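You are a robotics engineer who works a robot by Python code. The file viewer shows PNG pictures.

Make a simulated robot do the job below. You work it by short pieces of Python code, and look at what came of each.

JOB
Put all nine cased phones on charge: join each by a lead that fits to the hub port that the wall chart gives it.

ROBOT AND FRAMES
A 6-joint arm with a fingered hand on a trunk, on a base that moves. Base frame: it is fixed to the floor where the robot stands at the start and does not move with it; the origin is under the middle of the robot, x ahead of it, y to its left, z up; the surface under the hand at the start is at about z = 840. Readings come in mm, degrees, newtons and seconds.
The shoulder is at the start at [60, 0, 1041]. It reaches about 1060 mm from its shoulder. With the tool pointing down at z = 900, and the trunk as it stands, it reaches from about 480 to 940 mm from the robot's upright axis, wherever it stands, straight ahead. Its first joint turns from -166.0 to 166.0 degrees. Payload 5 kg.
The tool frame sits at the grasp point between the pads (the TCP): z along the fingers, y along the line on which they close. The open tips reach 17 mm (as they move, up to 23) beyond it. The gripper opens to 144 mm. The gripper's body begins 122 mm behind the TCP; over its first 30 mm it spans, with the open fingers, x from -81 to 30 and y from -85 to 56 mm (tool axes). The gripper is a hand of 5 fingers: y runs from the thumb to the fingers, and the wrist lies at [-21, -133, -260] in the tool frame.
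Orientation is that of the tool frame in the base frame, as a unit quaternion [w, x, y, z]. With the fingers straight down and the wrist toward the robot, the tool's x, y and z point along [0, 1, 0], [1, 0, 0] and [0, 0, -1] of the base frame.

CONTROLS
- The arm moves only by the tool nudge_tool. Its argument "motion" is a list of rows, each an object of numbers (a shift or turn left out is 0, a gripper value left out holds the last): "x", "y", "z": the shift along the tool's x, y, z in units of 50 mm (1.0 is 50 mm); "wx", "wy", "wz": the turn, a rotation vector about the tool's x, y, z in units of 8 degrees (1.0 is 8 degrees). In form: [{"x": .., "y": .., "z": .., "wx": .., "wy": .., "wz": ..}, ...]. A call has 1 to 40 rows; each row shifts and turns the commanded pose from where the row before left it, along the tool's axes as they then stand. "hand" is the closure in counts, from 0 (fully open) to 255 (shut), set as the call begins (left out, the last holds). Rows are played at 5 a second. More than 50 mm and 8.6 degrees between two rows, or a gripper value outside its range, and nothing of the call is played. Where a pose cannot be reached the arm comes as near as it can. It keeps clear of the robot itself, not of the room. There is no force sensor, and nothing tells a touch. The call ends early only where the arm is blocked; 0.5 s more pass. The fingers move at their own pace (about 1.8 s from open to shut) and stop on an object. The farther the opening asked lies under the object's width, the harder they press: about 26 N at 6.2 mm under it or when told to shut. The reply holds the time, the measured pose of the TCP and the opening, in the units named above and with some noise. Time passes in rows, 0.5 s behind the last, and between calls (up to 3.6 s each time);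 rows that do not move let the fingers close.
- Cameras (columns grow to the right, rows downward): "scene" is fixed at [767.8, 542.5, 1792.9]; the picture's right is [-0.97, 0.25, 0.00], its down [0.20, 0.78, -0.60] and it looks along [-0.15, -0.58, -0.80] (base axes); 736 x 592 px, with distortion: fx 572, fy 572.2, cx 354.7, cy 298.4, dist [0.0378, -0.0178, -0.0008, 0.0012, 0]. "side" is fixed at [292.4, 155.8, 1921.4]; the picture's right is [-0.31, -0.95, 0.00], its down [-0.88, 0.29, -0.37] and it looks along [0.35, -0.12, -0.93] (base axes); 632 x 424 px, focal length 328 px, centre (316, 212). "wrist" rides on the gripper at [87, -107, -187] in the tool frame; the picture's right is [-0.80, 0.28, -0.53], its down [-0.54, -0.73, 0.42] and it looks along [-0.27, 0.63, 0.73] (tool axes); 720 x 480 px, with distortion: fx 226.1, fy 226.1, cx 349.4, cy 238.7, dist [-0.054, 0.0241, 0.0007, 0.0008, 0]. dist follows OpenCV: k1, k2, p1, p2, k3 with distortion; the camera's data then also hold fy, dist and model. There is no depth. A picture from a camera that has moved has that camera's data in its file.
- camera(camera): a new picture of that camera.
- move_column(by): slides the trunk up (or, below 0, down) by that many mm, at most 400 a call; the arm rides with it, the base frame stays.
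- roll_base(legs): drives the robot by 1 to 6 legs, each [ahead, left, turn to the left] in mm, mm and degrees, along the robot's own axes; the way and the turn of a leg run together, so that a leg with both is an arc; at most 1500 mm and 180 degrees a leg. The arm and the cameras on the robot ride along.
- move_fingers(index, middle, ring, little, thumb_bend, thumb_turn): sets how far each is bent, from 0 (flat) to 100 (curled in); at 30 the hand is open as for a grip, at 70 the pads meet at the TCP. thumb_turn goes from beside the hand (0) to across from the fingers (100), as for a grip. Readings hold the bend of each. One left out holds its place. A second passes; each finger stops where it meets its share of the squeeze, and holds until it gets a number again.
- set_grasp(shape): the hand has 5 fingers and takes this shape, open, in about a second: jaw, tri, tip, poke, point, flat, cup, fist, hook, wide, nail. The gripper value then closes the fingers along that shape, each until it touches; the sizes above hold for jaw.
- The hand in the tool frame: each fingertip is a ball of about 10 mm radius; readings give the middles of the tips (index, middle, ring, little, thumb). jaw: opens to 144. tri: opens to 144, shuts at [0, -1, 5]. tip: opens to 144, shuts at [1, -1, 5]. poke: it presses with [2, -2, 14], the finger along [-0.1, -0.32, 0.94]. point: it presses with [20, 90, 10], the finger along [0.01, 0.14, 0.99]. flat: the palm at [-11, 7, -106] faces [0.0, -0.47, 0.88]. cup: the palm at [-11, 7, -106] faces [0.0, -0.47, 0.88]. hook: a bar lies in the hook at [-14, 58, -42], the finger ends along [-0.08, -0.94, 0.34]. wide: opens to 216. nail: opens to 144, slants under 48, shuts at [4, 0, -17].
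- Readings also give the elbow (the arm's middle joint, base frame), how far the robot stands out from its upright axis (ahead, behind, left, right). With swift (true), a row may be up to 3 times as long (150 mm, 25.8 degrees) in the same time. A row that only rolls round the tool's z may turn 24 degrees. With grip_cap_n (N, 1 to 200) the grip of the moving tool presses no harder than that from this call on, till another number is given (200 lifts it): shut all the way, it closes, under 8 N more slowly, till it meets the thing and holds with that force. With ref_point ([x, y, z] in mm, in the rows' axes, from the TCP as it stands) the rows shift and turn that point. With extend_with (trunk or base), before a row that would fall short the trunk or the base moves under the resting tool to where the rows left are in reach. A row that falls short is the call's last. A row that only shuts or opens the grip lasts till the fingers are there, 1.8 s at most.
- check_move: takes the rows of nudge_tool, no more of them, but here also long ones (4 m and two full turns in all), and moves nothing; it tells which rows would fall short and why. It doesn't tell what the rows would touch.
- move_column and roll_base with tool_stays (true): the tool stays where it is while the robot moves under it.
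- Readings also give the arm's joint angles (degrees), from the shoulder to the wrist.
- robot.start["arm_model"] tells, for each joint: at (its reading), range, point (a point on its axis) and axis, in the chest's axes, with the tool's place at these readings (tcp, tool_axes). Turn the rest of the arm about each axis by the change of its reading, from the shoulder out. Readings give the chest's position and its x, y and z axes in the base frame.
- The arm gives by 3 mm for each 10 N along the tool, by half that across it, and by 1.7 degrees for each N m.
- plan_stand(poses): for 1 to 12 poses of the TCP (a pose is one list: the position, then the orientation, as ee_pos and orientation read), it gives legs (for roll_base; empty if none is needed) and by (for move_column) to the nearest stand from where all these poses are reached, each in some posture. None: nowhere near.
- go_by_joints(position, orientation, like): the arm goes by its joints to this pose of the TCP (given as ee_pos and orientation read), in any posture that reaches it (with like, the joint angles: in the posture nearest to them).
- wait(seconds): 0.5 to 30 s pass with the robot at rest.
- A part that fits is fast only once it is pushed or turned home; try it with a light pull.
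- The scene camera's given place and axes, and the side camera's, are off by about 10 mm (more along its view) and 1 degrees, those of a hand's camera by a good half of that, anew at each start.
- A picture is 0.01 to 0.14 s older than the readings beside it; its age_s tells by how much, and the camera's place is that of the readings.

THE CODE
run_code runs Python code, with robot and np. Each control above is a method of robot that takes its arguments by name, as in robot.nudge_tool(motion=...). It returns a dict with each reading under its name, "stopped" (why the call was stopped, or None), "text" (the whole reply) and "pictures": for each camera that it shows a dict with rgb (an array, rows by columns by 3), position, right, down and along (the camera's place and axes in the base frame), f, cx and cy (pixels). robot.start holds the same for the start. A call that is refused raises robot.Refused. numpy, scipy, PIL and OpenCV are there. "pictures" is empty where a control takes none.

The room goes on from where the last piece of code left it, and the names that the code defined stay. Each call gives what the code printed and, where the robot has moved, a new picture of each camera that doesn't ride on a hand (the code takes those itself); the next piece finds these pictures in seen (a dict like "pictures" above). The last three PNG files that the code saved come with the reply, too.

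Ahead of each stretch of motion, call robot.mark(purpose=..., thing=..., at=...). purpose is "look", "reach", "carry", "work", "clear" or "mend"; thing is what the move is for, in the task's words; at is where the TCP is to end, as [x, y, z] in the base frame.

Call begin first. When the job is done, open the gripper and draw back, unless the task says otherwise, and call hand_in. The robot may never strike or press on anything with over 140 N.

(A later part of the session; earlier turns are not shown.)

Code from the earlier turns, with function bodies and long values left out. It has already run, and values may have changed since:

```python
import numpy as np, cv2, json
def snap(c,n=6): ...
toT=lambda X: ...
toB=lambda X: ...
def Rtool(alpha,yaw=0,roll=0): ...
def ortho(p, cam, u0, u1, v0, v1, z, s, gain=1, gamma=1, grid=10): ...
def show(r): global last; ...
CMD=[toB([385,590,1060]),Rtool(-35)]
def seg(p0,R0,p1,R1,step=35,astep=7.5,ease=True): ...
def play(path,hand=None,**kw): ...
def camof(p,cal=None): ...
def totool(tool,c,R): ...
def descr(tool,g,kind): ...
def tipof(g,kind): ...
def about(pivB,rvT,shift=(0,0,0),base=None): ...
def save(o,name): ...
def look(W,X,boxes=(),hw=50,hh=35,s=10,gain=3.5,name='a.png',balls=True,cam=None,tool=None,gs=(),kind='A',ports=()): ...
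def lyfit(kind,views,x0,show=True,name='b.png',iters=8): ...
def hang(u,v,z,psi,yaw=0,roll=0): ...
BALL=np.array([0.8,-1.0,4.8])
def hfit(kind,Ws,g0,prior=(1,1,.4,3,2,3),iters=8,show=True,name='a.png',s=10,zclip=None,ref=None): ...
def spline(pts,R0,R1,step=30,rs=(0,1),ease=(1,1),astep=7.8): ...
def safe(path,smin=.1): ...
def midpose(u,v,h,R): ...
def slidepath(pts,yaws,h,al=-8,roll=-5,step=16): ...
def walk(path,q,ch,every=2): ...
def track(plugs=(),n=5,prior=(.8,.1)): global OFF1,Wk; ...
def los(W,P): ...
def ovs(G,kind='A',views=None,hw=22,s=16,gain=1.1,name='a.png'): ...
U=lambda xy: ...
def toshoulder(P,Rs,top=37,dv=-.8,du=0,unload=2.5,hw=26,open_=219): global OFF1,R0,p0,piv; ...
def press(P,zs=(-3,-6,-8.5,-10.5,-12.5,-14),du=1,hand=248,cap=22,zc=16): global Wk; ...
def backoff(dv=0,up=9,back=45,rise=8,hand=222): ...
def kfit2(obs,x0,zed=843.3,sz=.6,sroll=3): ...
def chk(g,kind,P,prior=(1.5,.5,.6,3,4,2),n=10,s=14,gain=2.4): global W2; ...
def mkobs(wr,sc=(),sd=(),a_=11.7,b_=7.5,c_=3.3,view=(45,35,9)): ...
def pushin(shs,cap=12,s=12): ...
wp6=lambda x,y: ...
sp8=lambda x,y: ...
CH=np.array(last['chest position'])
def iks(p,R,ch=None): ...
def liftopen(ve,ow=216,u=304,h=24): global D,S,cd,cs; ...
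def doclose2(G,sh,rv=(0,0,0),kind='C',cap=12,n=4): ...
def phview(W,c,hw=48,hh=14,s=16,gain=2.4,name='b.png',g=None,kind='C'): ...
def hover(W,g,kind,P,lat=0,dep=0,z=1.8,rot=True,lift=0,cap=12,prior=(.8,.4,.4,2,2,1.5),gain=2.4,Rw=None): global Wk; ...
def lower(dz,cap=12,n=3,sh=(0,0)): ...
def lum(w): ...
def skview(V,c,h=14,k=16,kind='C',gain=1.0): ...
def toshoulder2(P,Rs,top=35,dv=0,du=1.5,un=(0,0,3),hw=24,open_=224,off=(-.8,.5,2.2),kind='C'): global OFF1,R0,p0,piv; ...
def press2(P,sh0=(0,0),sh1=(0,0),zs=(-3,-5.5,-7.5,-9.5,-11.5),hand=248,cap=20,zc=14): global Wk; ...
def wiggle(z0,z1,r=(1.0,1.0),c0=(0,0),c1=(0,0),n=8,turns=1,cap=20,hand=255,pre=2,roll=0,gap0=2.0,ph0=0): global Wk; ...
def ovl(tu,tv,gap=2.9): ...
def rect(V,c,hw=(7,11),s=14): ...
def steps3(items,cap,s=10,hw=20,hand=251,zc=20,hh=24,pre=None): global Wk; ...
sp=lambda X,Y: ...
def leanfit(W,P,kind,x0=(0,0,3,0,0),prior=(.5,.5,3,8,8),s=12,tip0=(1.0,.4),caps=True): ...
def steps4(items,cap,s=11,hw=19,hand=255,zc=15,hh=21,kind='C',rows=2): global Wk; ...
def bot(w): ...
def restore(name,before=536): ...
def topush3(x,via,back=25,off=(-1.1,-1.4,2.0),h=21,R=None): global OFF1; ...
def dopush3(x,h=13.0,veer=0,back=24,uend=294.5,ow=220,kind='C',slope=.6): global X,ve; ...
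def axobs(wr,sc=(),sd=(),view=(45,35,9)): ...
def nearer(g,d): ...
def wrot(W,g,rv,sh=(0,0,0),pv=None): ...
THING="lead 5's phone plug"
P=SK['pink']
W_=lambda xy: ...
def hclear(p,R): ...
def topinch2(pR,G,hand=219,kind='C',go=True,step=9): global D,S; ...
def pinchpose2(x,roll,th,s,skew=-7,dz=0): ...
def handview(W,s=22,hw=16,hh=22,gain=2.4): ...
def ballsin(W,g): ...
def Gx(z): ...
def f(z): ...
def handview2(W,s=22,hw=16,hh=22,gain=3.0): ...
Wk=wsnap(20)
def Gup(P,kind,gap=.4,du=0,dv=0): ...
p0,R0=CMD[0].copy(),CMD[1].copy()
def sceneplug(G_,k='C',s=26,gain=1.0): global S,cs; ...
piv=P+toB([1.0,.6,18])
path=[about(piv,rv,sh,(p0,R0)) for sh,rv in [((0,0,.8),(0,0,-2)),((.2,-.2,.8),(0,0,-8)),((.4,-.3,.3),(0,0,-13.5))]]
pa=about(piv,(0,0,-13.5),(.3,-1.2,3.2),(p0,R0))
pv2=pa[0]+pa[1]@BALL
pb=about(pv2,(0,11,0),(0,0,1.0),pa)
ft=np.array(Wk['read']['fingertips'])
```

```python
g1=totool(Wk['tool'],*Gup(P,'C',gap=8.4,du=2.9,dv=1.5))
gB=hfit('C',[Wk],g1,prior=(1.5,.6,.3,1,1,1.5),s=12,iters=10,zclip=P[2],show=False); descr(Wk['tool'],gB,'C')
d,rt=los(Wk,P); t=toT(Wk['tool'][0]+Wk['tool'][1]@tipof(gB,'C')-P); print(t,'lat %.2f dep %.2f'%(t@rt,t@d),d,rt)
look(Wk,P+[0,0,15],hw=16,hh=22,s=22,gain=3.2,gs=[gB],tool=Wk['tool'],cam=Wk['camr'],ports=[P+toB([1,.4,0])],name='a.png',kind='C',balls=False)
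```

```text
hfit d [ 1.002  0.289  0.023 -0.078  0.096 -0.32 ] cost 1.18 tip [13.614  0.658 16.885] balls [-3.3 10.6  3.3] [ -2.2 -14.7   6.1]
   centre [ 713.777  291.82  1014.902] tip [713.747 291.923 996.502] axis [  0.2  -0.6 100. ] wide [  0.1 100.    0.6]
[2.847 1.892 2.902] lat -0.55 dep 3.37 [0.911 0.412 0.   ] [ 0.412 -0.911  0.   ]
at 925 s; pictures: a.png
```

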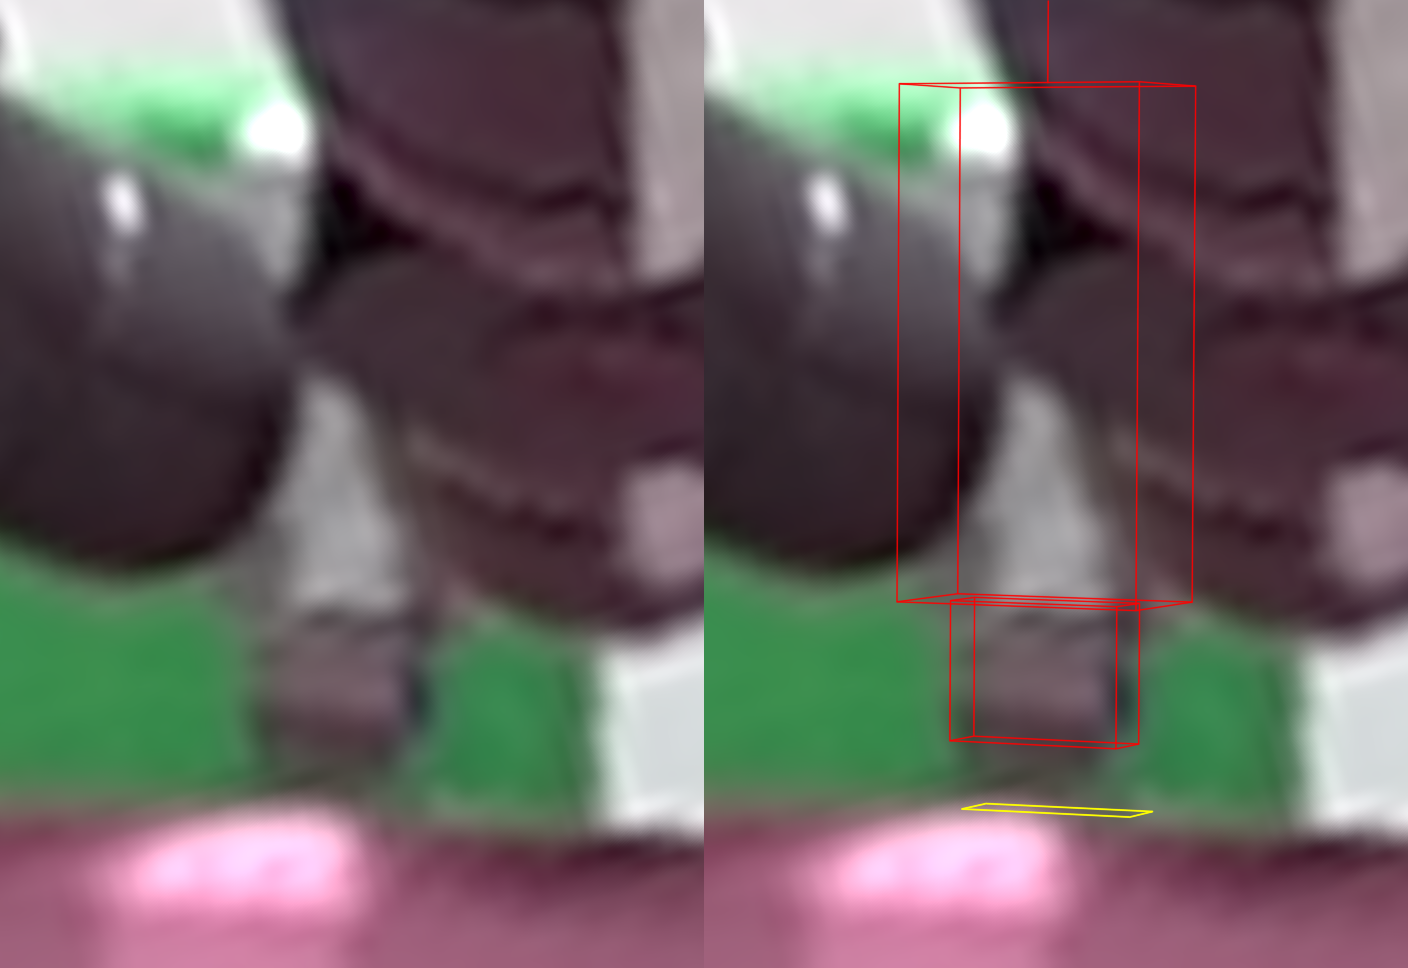

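```python
lower(5.2,sh=(-1.85,-1.5),n=5,cap=10)
track(n=16); print(Wk['read']['fingertips'][0],Wk['read']['fingertips'][4])
g1=totool(Wk['tool'],*Gup(P,'C',gap=4,du=1,dv=.4))
look(Wk,P+[0,0,12],hw=16,hh=22,s=22,gain=3.2,gs=[g1],tool=Wk['tool'],cam=Wk['camr'],name='a.png',kind='C',balls=False)
save(sceneplug(Gup(P,'C',gap=4.0,du=1.0,dv=.4)),'b.png'); save(bot(Wk),'c.png')
```

```text
rows 6 jstep 1 smin 0.30 [ 40.  31. 111. -50. -56. -19.] [ 40.  32. 111. -50. -55. -19.] cam z 1017
t 926.6 T [ 703.685  289.859 1013.6  ] alpha 61.5 y [0.06  0.997 0.055] w 1.0 stop None q [40.5, 31.4, 0.0, 111.1, -50.7, -55.6, -18.5] chest [49.3, 202.1, 1169.8]
   n 6 cmd [ 703.259  289.299 1010.45 ] meas-cmd [0.426 0.56  3.15 ] rot [0.149 0.083 0.28 ] tips [2.7, 11.8, 6.5] [0.3, -14.6, 4.5]
resect n 11 9 cost 92/241 d [ 0.137 -0.086 -0.365  0.116  0.047  0.112] tool [ 703.01   289.37  1013.371] -cmd [-0.249  0.071  2.92 ] rot [0.195 0.033 0.375]
[2.7, 11.8, 6.5] [0.3, -14.6, 4.5]
at 927 s; pictures: scene, side, a.png, b.png, c.png
```

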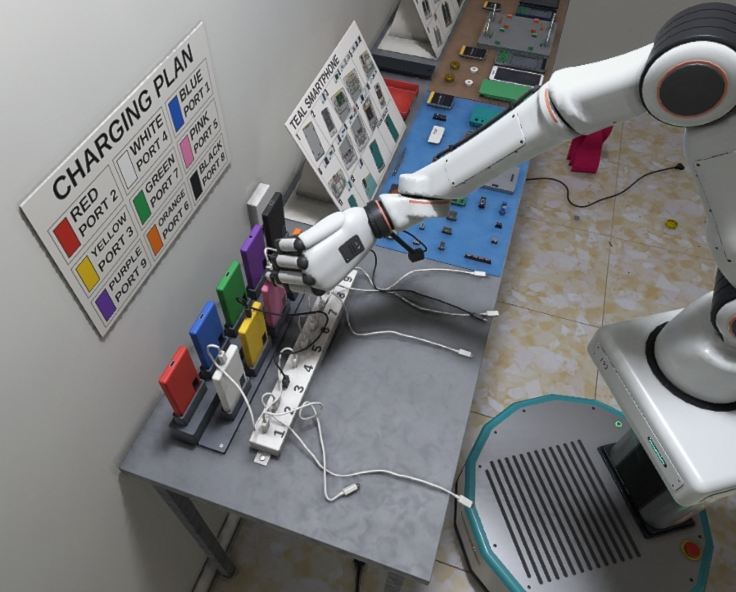

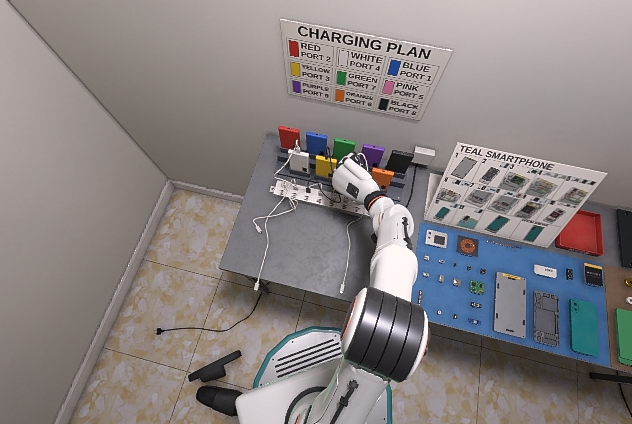

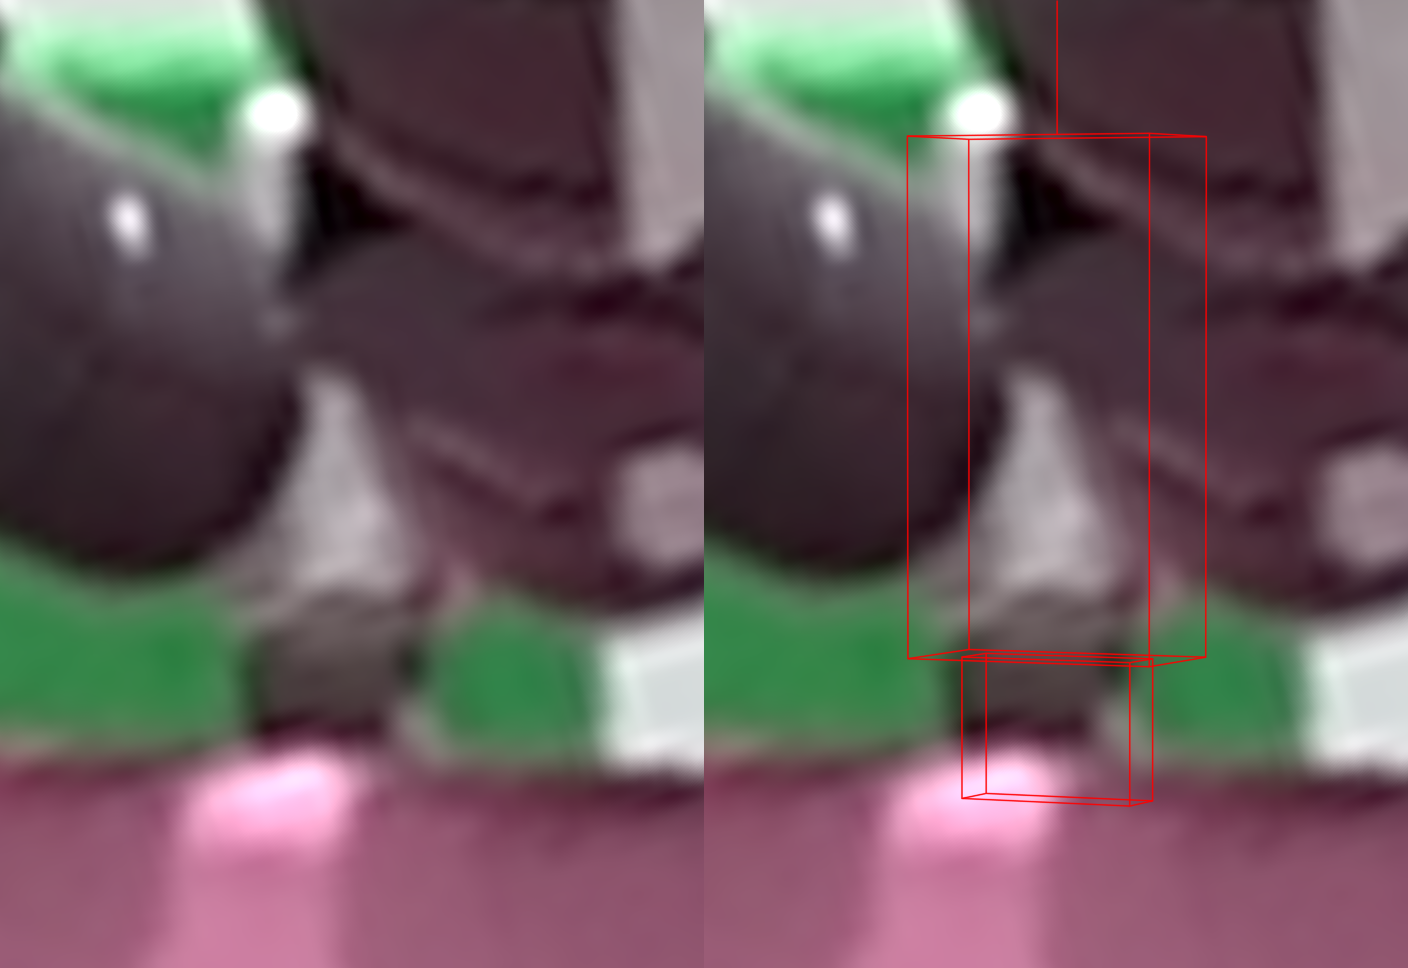

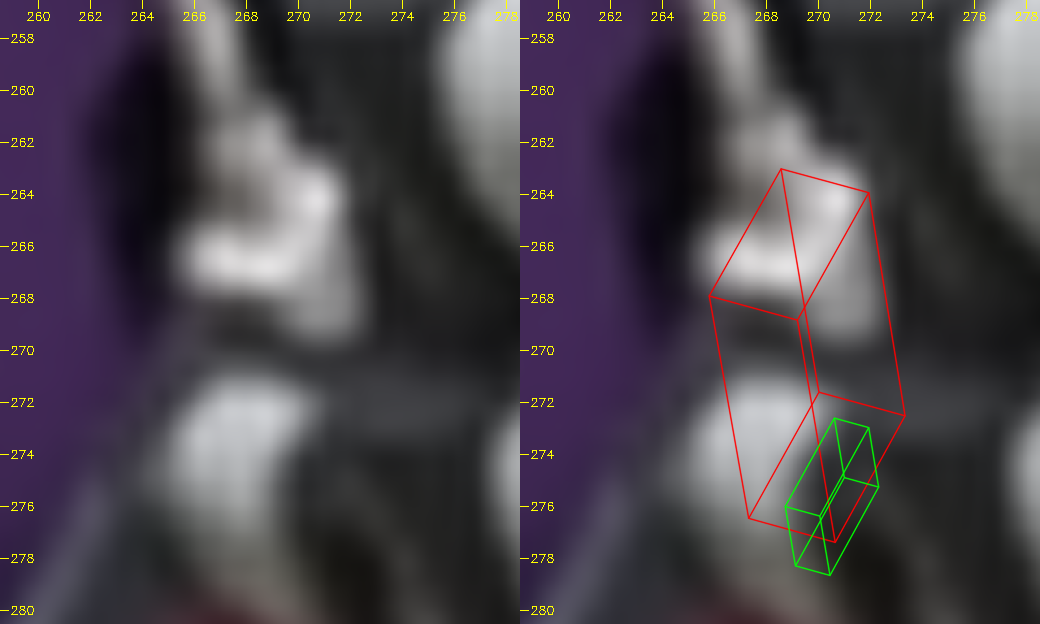

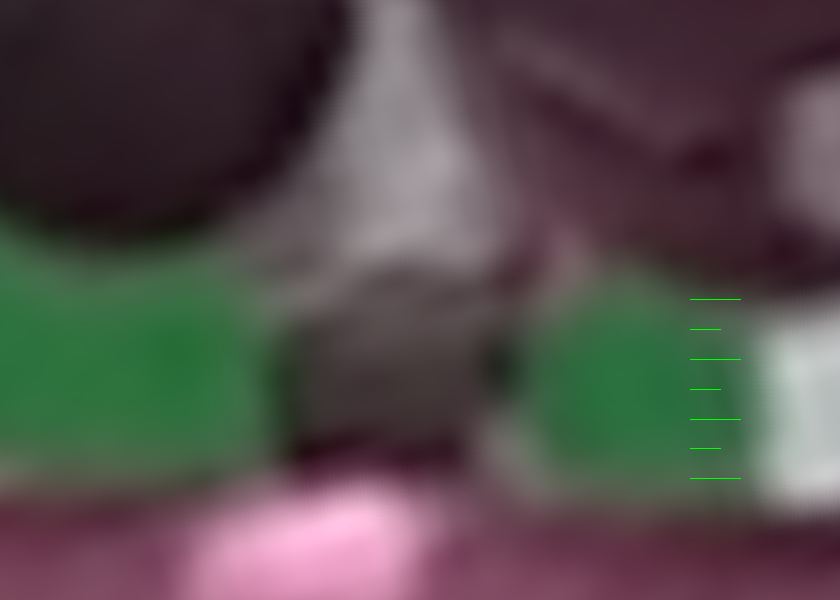

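```python
g1=totool(Wk['tool'],*Gup(P,'C',gap=6.6,du=0,dv=.2)); g1=wrot(Wk,g1,(0,6,0),pv=Wk['tool'][0]+Wk['tool'][1]@g1[0]); print(g1[0],ballsin(Wk,g1))
Gt=hang(289,296,836.5,20,0,0); R=Gt[1]@g1[1].T; p=Gt[0]-R@g1[0]-toB([-.3,-1.4,2.4]); print(toT(p),toT(R.T).round(2),hclear(p,R))
a=CMD[0]+[0,0,9]
path=[(CMD[0]+[0,0,5],CMD[1])]+spline([a,a+toB([-14,2,20]),toB([590,303,1060]),toB([420,298,1000]),toB([300,296,885]),p+[0,0,12],p],CMD[1],R,step=34,rs=(.15,.85))
walk(path,last['joint angles'],CH,0)
robot.mark(purpose='mend',thing=THING,at=list(p))
play(safe(path+[path[-1]]),grip_cap_n=10)
track(n=10); S=snap('scene',10); cs=camof(S); D=snap('side',10); cd=camof(D)
X=toB([290,296,835]); Gh=(Wk['tool'][0]+Wk['tool'][1]@g1[0],Wk['tool'][1]@g1[1]); ovs(Gh,'C',hw=15,s=22)
look(Wk,X,hw=45,hh=35,s=9,gain=2.6,gs=[g1],tool=Wk['tool'],cam=Wk['camr'],name='b.png',kind='C')
```

```text
[-2.549  1.245  7.521] (array([-3.8, 10.9,  2.4]), array([ -2.4, -15.5,   4.7]))
[286.983 296.539 841.749] [[-1.    0.08  0.04]
 [ 0.08  1.   -0.03]
 [-0.04 -0.02 -1.  ]] {0: np.float64(8.6)}
  min {'slab': 8, 'leg': 255, 'slip': 812, 'hub': 139, 'ph': 1, 'wall': 137, 'ph2': 37, 'cords': 101, 'base': 529, 'floor': 851}
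   rows 22 jstep 11 smin 0.27 [  40.    1.  111. -115.  -58.  -19.] [ 43.  31. 140. -50. -47.  61.] cam z 1022
t 932.0 T [286.865 295.414 842.5  ] alpha -2.5 y [ 0.073  0.997 -0.031] w 0.0 stop None q [43.5, 21.6, 0.0, 140.1, -108.7, -48.9, 44.4] chest [49.4, 201.8, 1168.9]
   n 22 cmd [286.983 296.539 841.749] meas-cmd [-0.119 -1.125  0.751] rot [-0.175  0.139  0.152] tips [2.9, 5.8, 6.5] [-0.5, -11.4, 4.3]
resect n 18 1 cost 9/51 d [-0.015  0.866 -0.318 -0.035 -0.038  0.095] tool [285.964 294.82  843.104] -cmd [-1.019 -1.719  1.356] rot [-0.147  0.109  0.127]
at 941 s; pictures: scene, side, a.png, b.png
```

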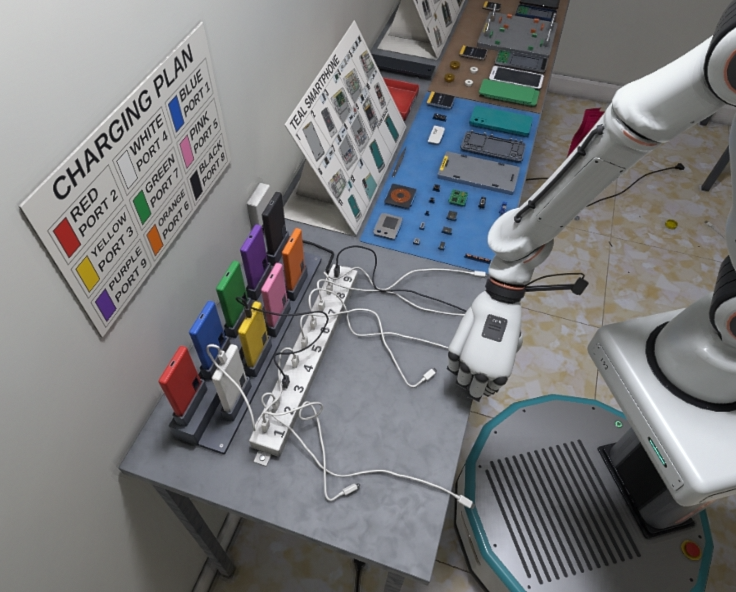

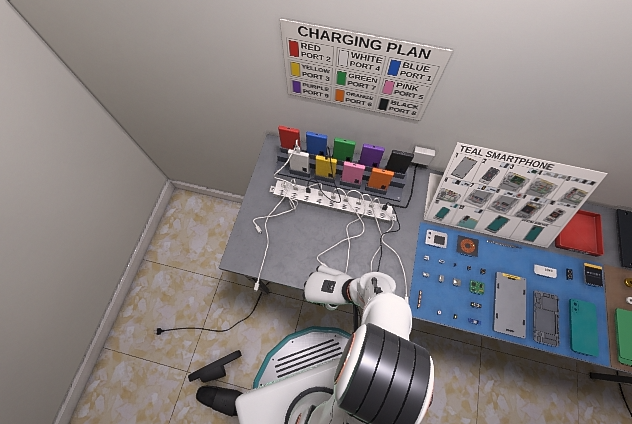

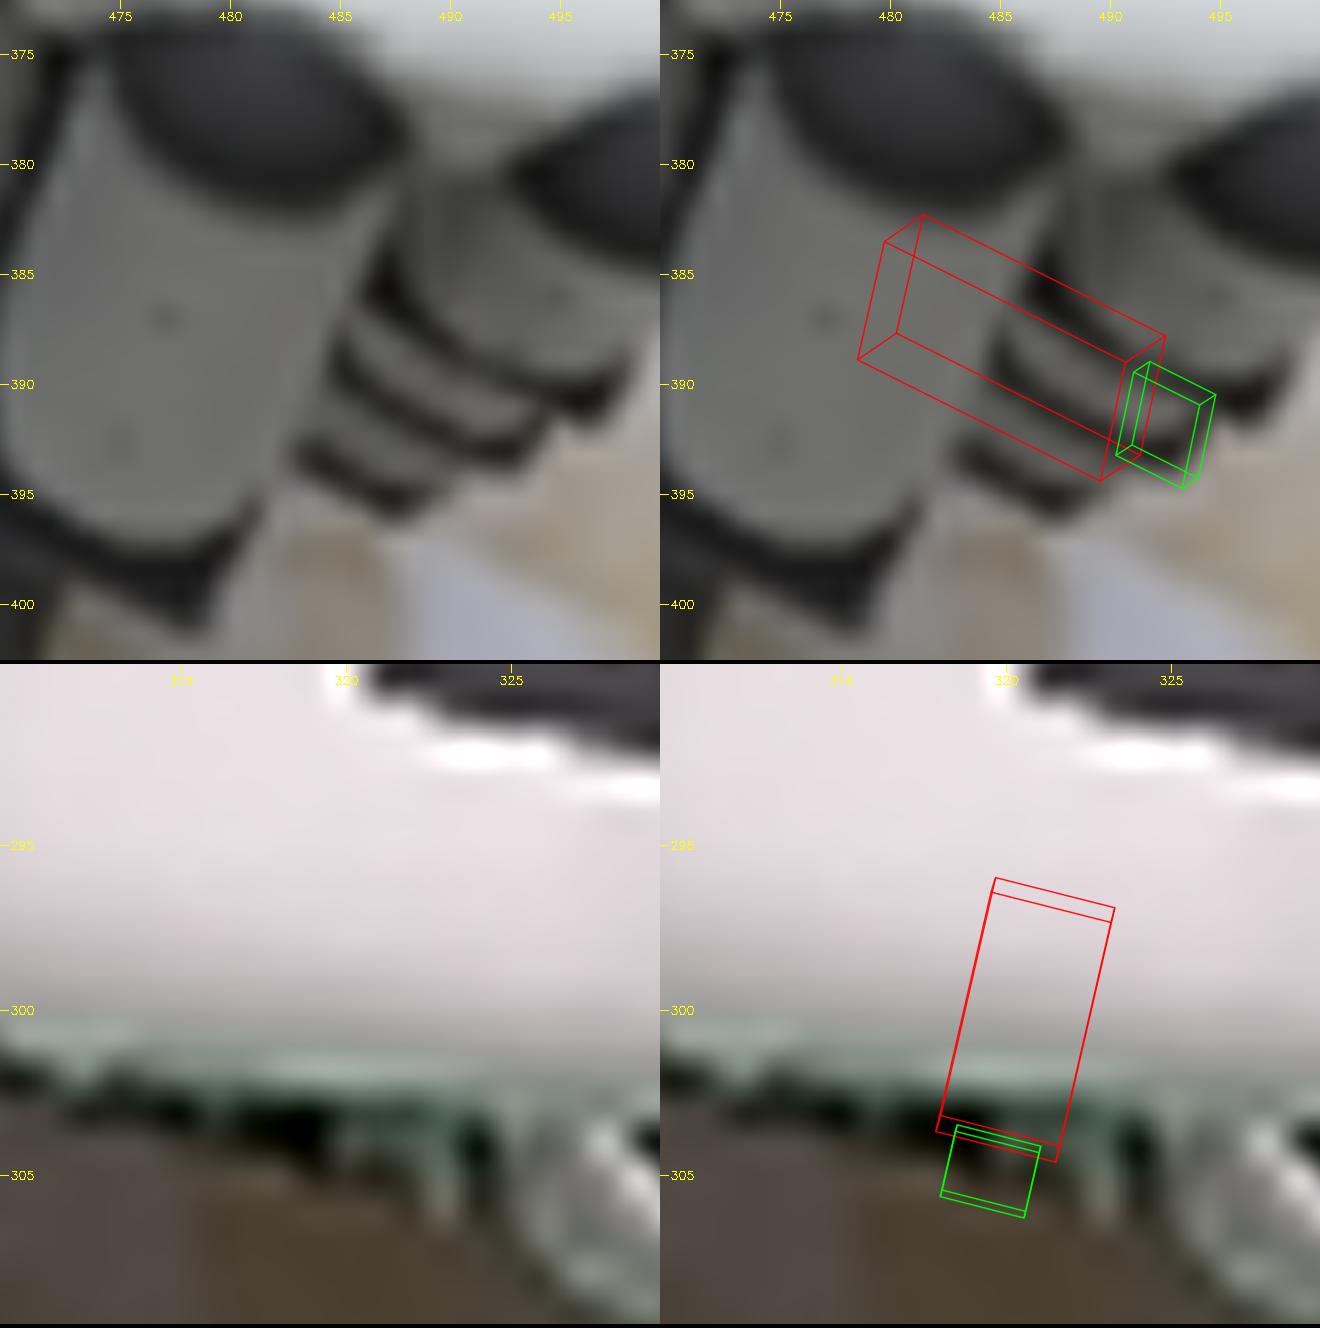

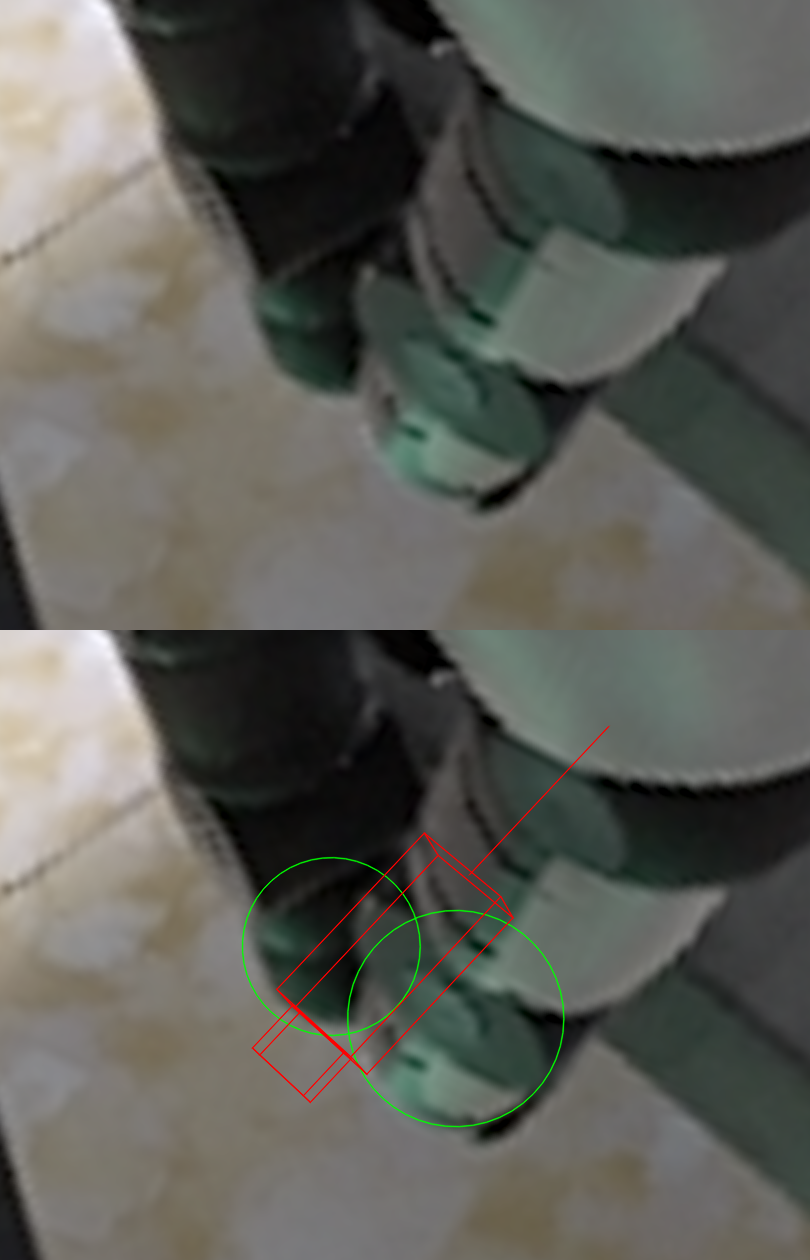

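```python
save(ortho(S,cs,280,660,180,400,843,4,grid=20),'a.png')
uv=(429.5,374.5)
x=lyfit('C',[(S,cs)],[392,297,55],name='b.png')
```

```text
lyfit C [392.892 301.947  59.856] sd [0.073 0.063 0.406] cost 4.14
at 941 s; pictures: a.png, b.png
```

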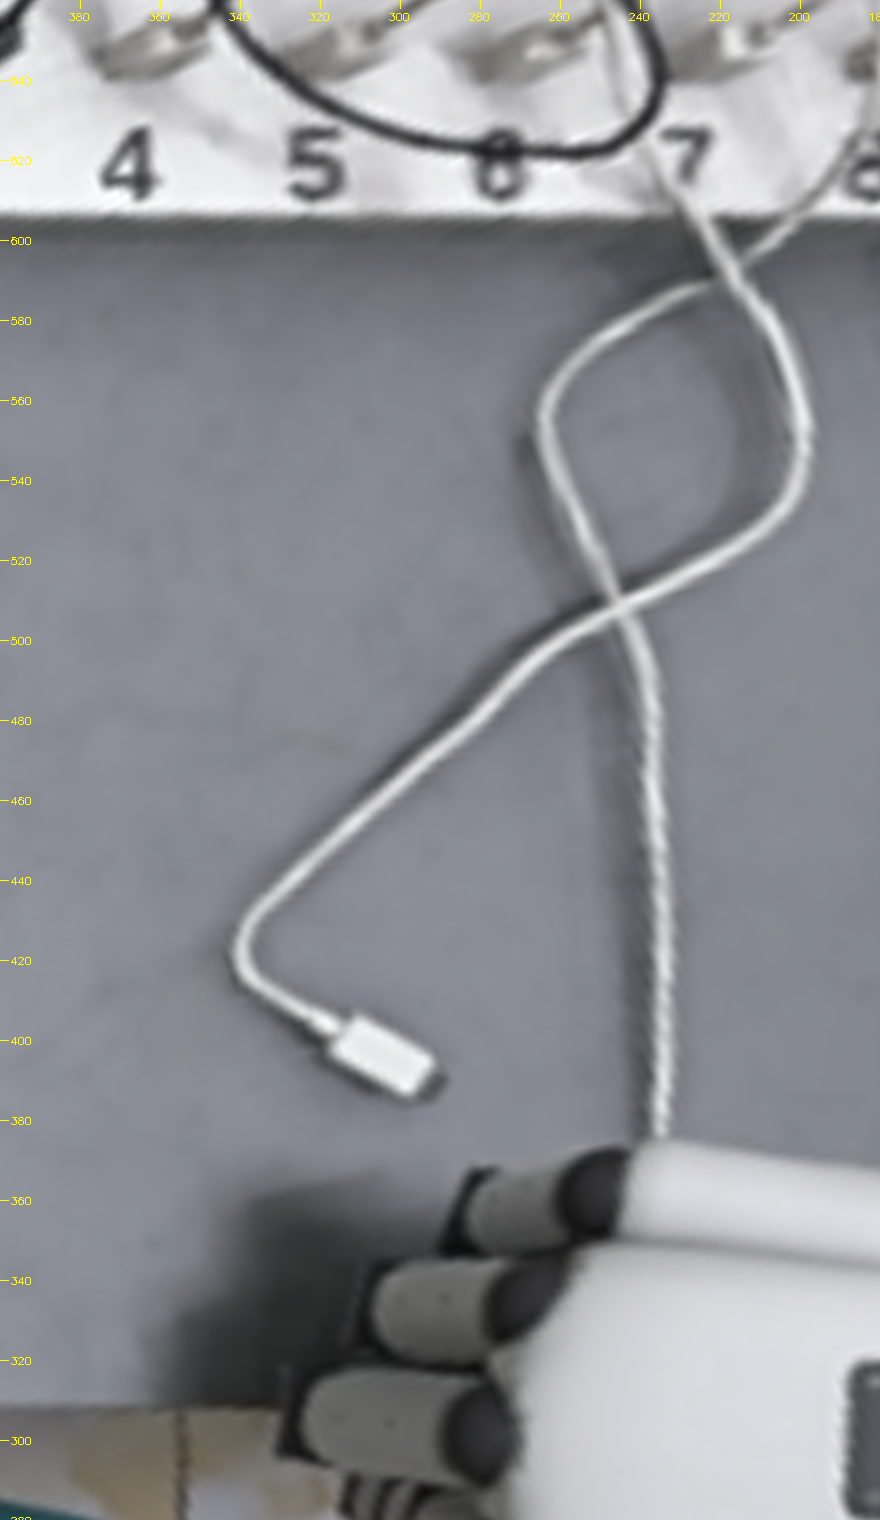

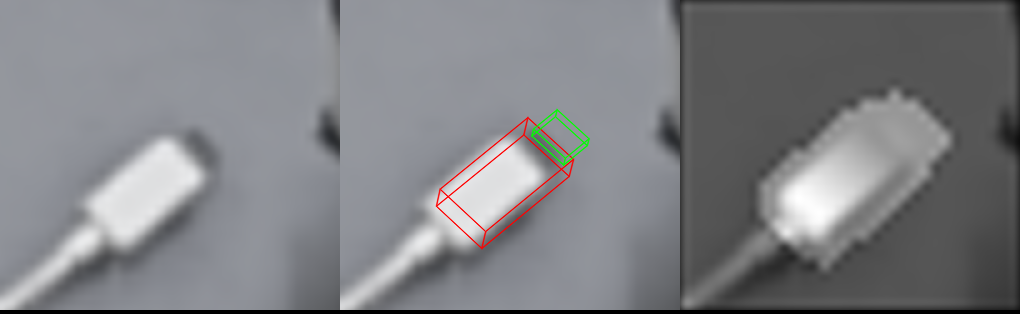

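```python
x5=np.array([394.5,305,58.])
topush3(x5,[(292,297,872),(350,310,895)],R=Rtool(-8,48,-4))
S=snap('scene',8); D=snap('side',8)
xw=lyfit('C',[(Wk,Wk['camr'])],x5,name='a.png')
Gc=hang(xw[0],xw[1],844.3,0,xw[2],0)
look(Wk,toB([xw[0]+4,xw[1]+7,845]),hw=45,hh=32,s=10,gain=2.4,tool=Wk['tool'],cam=Wk['camr'],name='b.png',gs=[totool(Wk['tool'],*Gc)],kind='C')
```

```text
min {'slab': 9, 'leg': 205, 'slip': 822, 'hub': 135, 'ph': 148, 'wall': 251, 'ph2': 179, 'cords': 54, 'base': 540, 'floor': 862}
   rows 12 jstep 7 smin 0.34 [  26.   19.   98. -135.  -86.   47.] [  43.   40.  139. -111.  -51.   66.] cam z 1046
t 943.7 T [410.261 328.526 864.5  ] alpha -2.6 y [-0.74   0.669 -0.066] w 0.0 stop None q [26.1, 40.1, 0.0, 99.0, -135.0, -83.4, 63.1] chest [51.0, 202.7, 1168.6]
   n 12 cmd [408.642 329.352 864.603] meas-cmd [ 1.619 -0.825 -0.103] rot [ 0.112  0.158 -0.097] tips [2.9, 5.8, 6.5] [-0.5, -11.4, 4.3]
resect n 5 0 cost 1/16 d [-0.703 -0.058  0.962  0.037 -0.022  0.057] tool [409.537 328.502 865.037] -cmd [ 0.895 -0.85   0.434] rot [0.166 0.059 0.092]
balls [403.016 329.293 858.623] [418.153 320.638 861.483]
lyfit C [395.971 308.333  60.58 ] sd [0.023 0.028 0.144] cost 3.00
at 950 s; pictures: scene, side, a.png, b.png
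```

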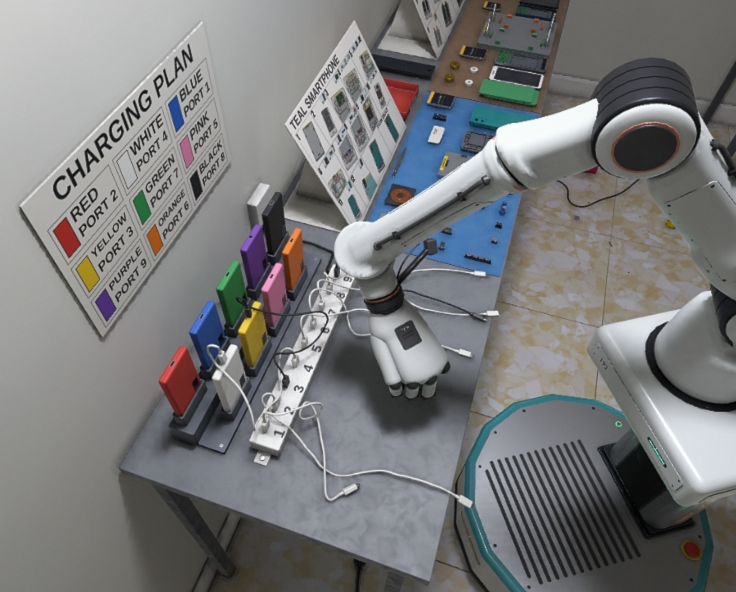

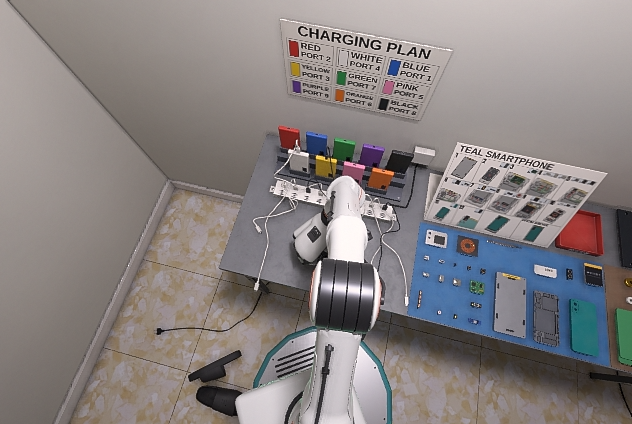

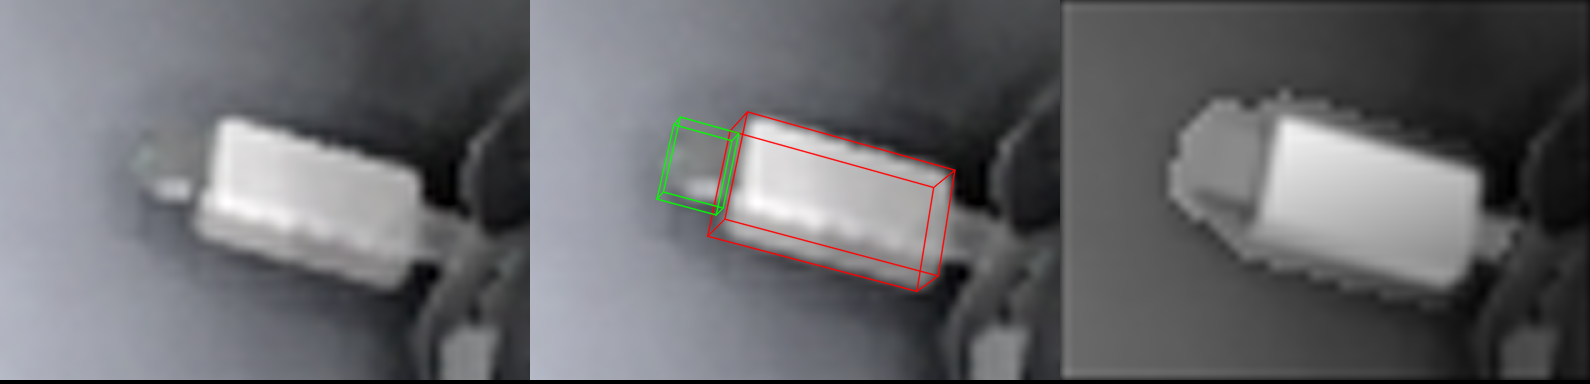

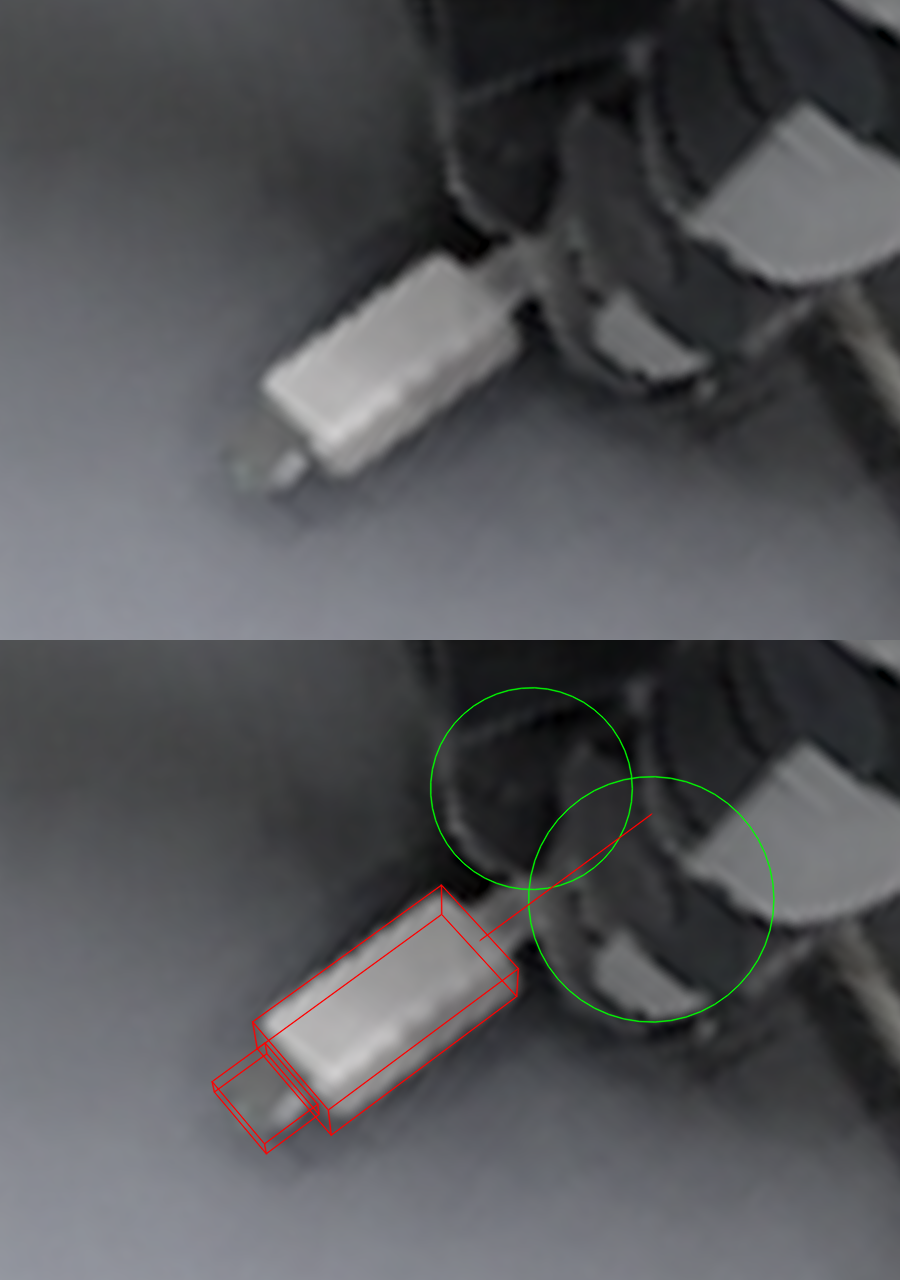

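```python
OFF1=np.array([.3,-1.0,1.3])
pre=[midpose(407.3,328,17,Rtool(-8,52,-4)),midpose(407.3,328,13,Rtool(-8,52,-4))]
path=pre+slidepath([(407.3,328),(399.5,314.5),(386,299),(368,289),(350,285)],[52,48,35,18,5],13.0,al=-8,roll=-4,step=11)
robot.mark(purpose='work',thing=THING,at=list(path[-1][0]))
play(safe(path+[path[-1]]),hand=251,grip_cap_n=8)
track(n=8); S=snap('scene',8); cs=camof(S)
ft=np.array(Wk['read']['fingertips']); print('balls',toT(Wk['tool'][0]+Wk['tool'][1]@ft[0]),toT(Wk['tool'][0]+Wk['tool'][1]@ft[4]))
look(Wk,toB([338,284,845]),hw=45,hh=32,s=10,gain=2.4,tool=Wk['tool'],cam=Wk['camr'],name='b.png',gs=[totool(Wk['tool'],*hang(331,283,844.3,0,5,0))],kind='C')
```

```text
rows 11 jstep 4 smin 0.37 [  25.   29.   99. -137.  -83.   61.] [  40.   41.  122. -123.  -61.   65.] cam z 1062
Traceback (most recent call last):
  File "code650", line 5, in <module>
    play(safe(path+[path[-1]]),hand=251,grip_cap_n=8)
    ~~~~^^^^^^^^^^^^^^^^^^^^^^^^^^^^^^^^^^^^^^^^^^^^^
  File "code14", line 19, in play
    r=robot.nudge_tool(**a); CMD[0],CMD[1]=path[-1][0].copy(),path[-1][1].copy()
Refused: row 7 steps farther than a row can; nothing moved
at 951 s; pictures: scene, side
```

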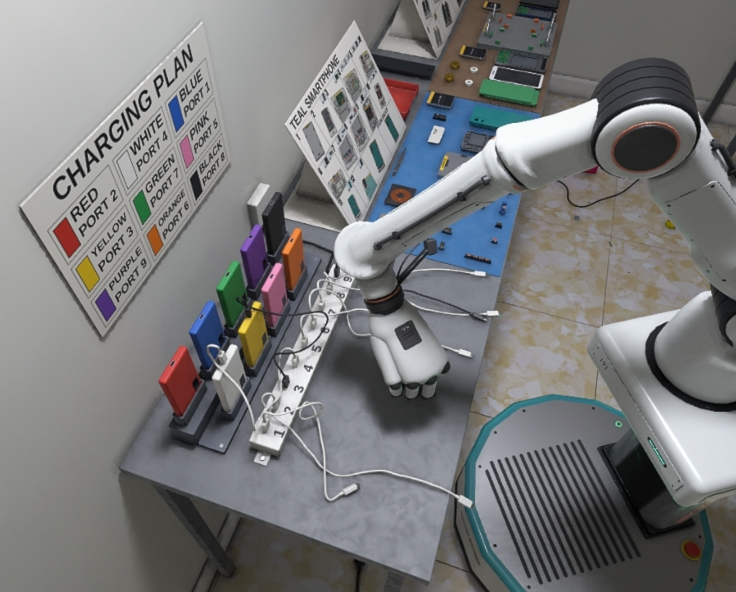

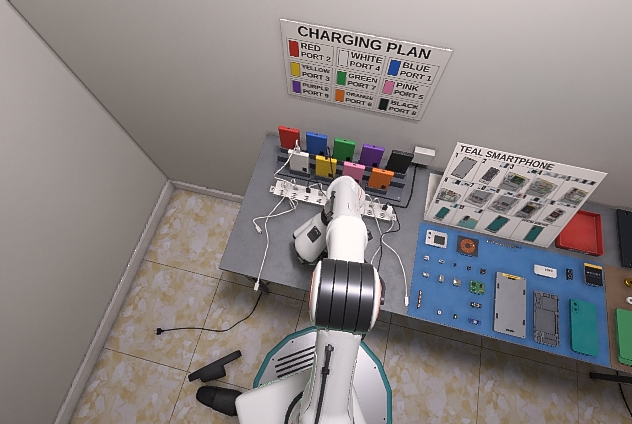

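```python
path=pre+slidepath([(407.3,328),(399.5,314.5),(386,299),(368,289),(350,285)],[52,48,35,18,5],13.0,al=-8,roll=-4,step=8)
play(safe(path+[path[-1]]),hand=251,grip_cap_n=8)
track(n=8); S=snap('scene',8); cs=camof(S)
ft=np.array(Wk['read']['fingertips']); print('balls',toT(Wk['tool'][0]+Wk['tool'][1]@ft[0]),toT(Wk['tool'][0]+Wk['tool'][1]@ft[4]))
look(Wk,toB([338,284,845]),hw=45,hh=32,s=10,gain=2.4,tool=Wk['tool'],cam=Wk['camr'],name='b.png',gs=[totool(Wk['tool'],*hang(331,283,844.3,0,5,0))],kind='C')
```

```text
rows 14 jstep 3 smin 0.37 [  25.   29.   99. -137.  -83.   61.] [  40.   41.  122. -123.  -61.   65.] cam z 1062
t 955.8 T [351.301 285.637 858.1  ] alpha -7.7 y [-0.088  0.994 -0.07 ] w 0.0 stop None q [39.6, 28.7, 0.0, 121.9, -123.3, -60.9, 65.8] chest [50.3, 202.1, 1169.7]
   n 14 cmd [350.743 287.421 857.303] meas-cmd [ 0.558 -1.784  0.797] rot [-0.032  0.106  0.066] tips [3.0, 1.6, 4.9] [-0.6, -10.8, 4.5]
resect n 18 0 cost 13/42 d [-0.075 -0.827  0.981  0.068  0.021  0.062] tool [350.617 285.745 858.689] -cmd [-0.127 -1.676  1.386] rot [-0.082  0.035  0.067]
balls [346.862 286.697 854.154] [351.562 274.689 854.929]
at 956 s; pictures: scene, side, b.png
```

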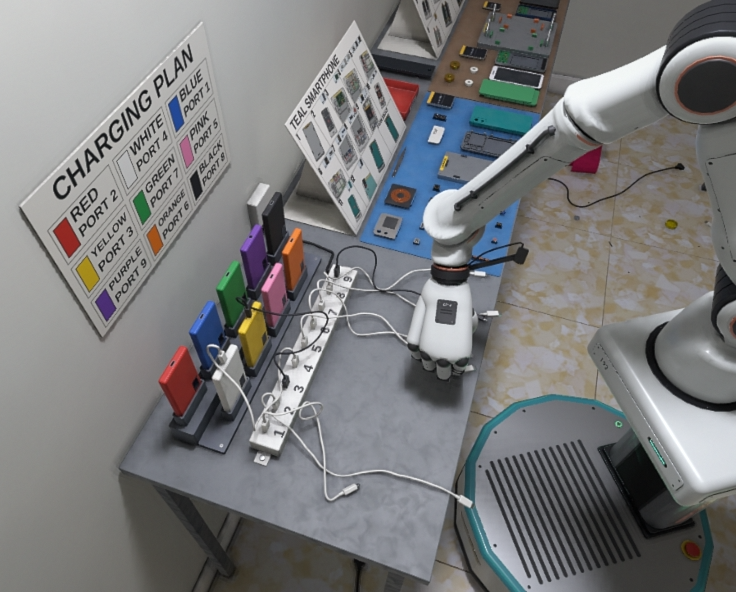

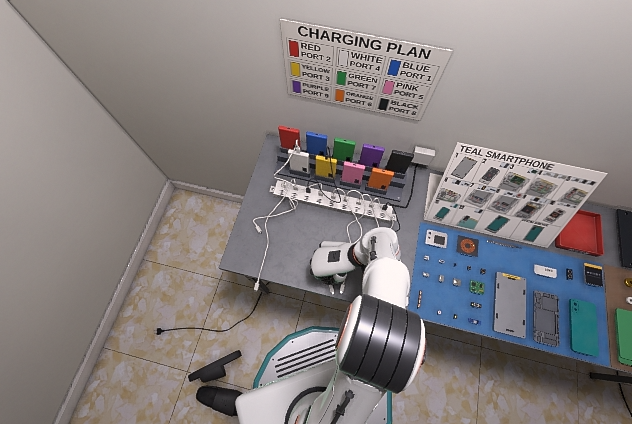

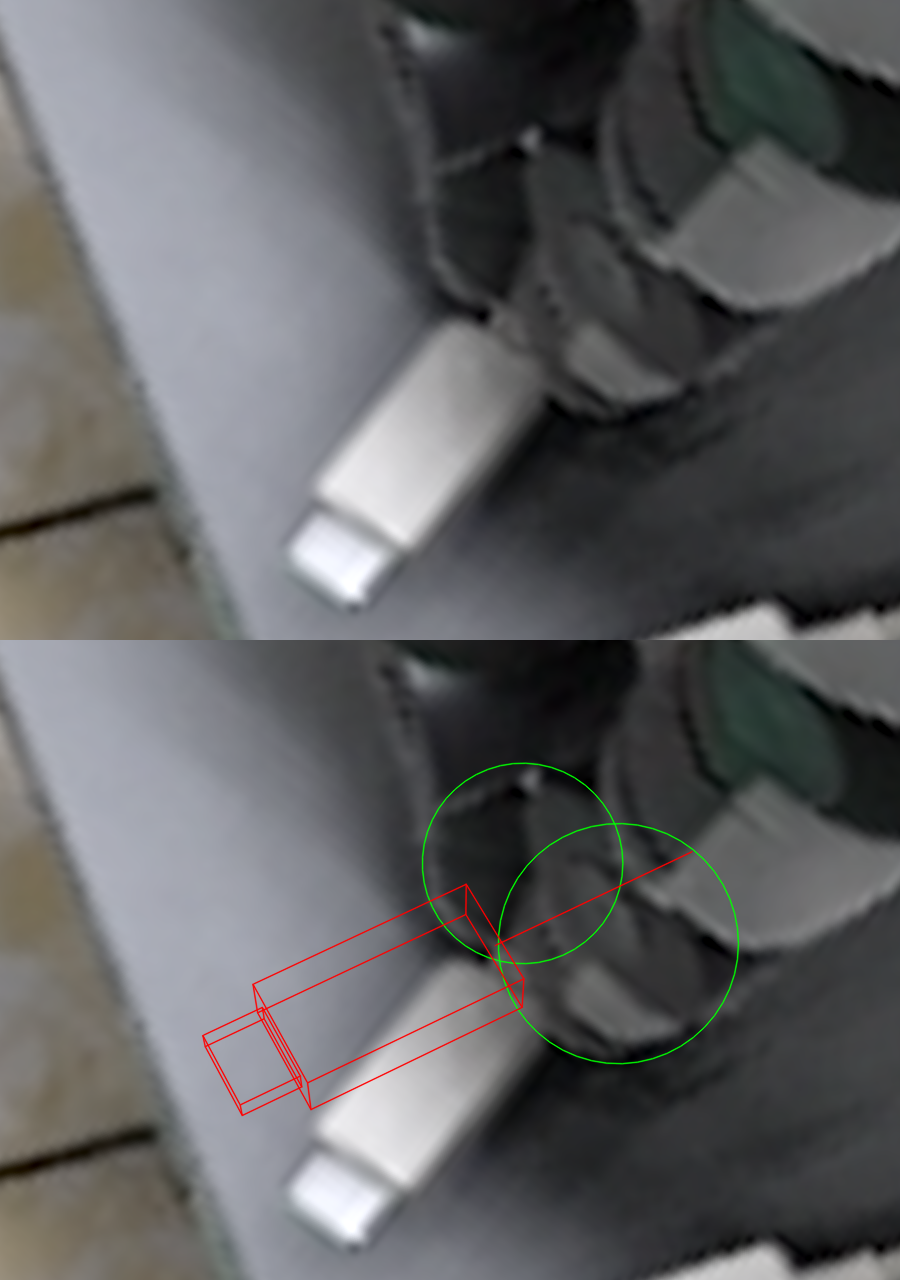

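```python
OFF1=np.array([-.1,-1.6,1.4])
path=[midpose(u,v,13,Rtool(-8,ya,-4)) for u,v,ya in [(348,279,4),(345.5,273.5,2),(342,270,0),(337,268.5,-2),(332,268.5,-3)]]
robot.mark(purpose='work',thing=THING,at=list(path[-1][0]))
play(safe(path+[path[-1]]),hand=251,grip_cap_n=8)
track(n=8); S=snap('scene',8); cs=camof(S)
ft=np.array(Wk['read']['fingertips']); print('balls',toT(Wk['tool'][0]+Wk['tool'][1]@ft[0]),toT(Wk['tool'][0]+Wk['tool'][1]@ft[4]))
look(Wk,toB([320,265,845]),hw=45,hh=32,s=10,gain=2.4,tool=Wk['tool'],cam=Wk['camr'],name='b.png',gs=[totool(Wk['tool'],*hang(313,265,844.3,0,0,0))],kind='C')
```

```text
rows 6 jstep 1 smin 0.38 [  41.   26.  123. -123.  -60.   64.] [  44.   29.  127. -120.  -57.   65.] cam z 1061
t 957.2 T [333.429 271.103 857.7  ] alpha -8.3 y [ 0.048  0.997 -0.064] w 0.0 stop None q [43.7, 25.9, 0.0, 127.1, -120.6, -57.5, 64.3] chest [50.2, 202.1, 1169.7]
   n 6 cmd [333.331 271.362 857.203] meas-cmd [ 0.098 -0.259  0.497] rot [0.312 0.084 0.255] tips [3.0, 1.6, 4.9] [-0.6, -10.8, 4.5]
resect n 18 2 cost 30/62 d [ 0.398 -0.761 -0.432 -0.004  0.079 -0.078] tool [333.245 269.13  859.295] -cmd [-0.086 -2.232  2.092] rot [0.127 0.153 0.206]
balls [329.647 270.603 854.772] [332.662 258.063 855.496]
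at 957 s; pictures: scene, side, b.png
```

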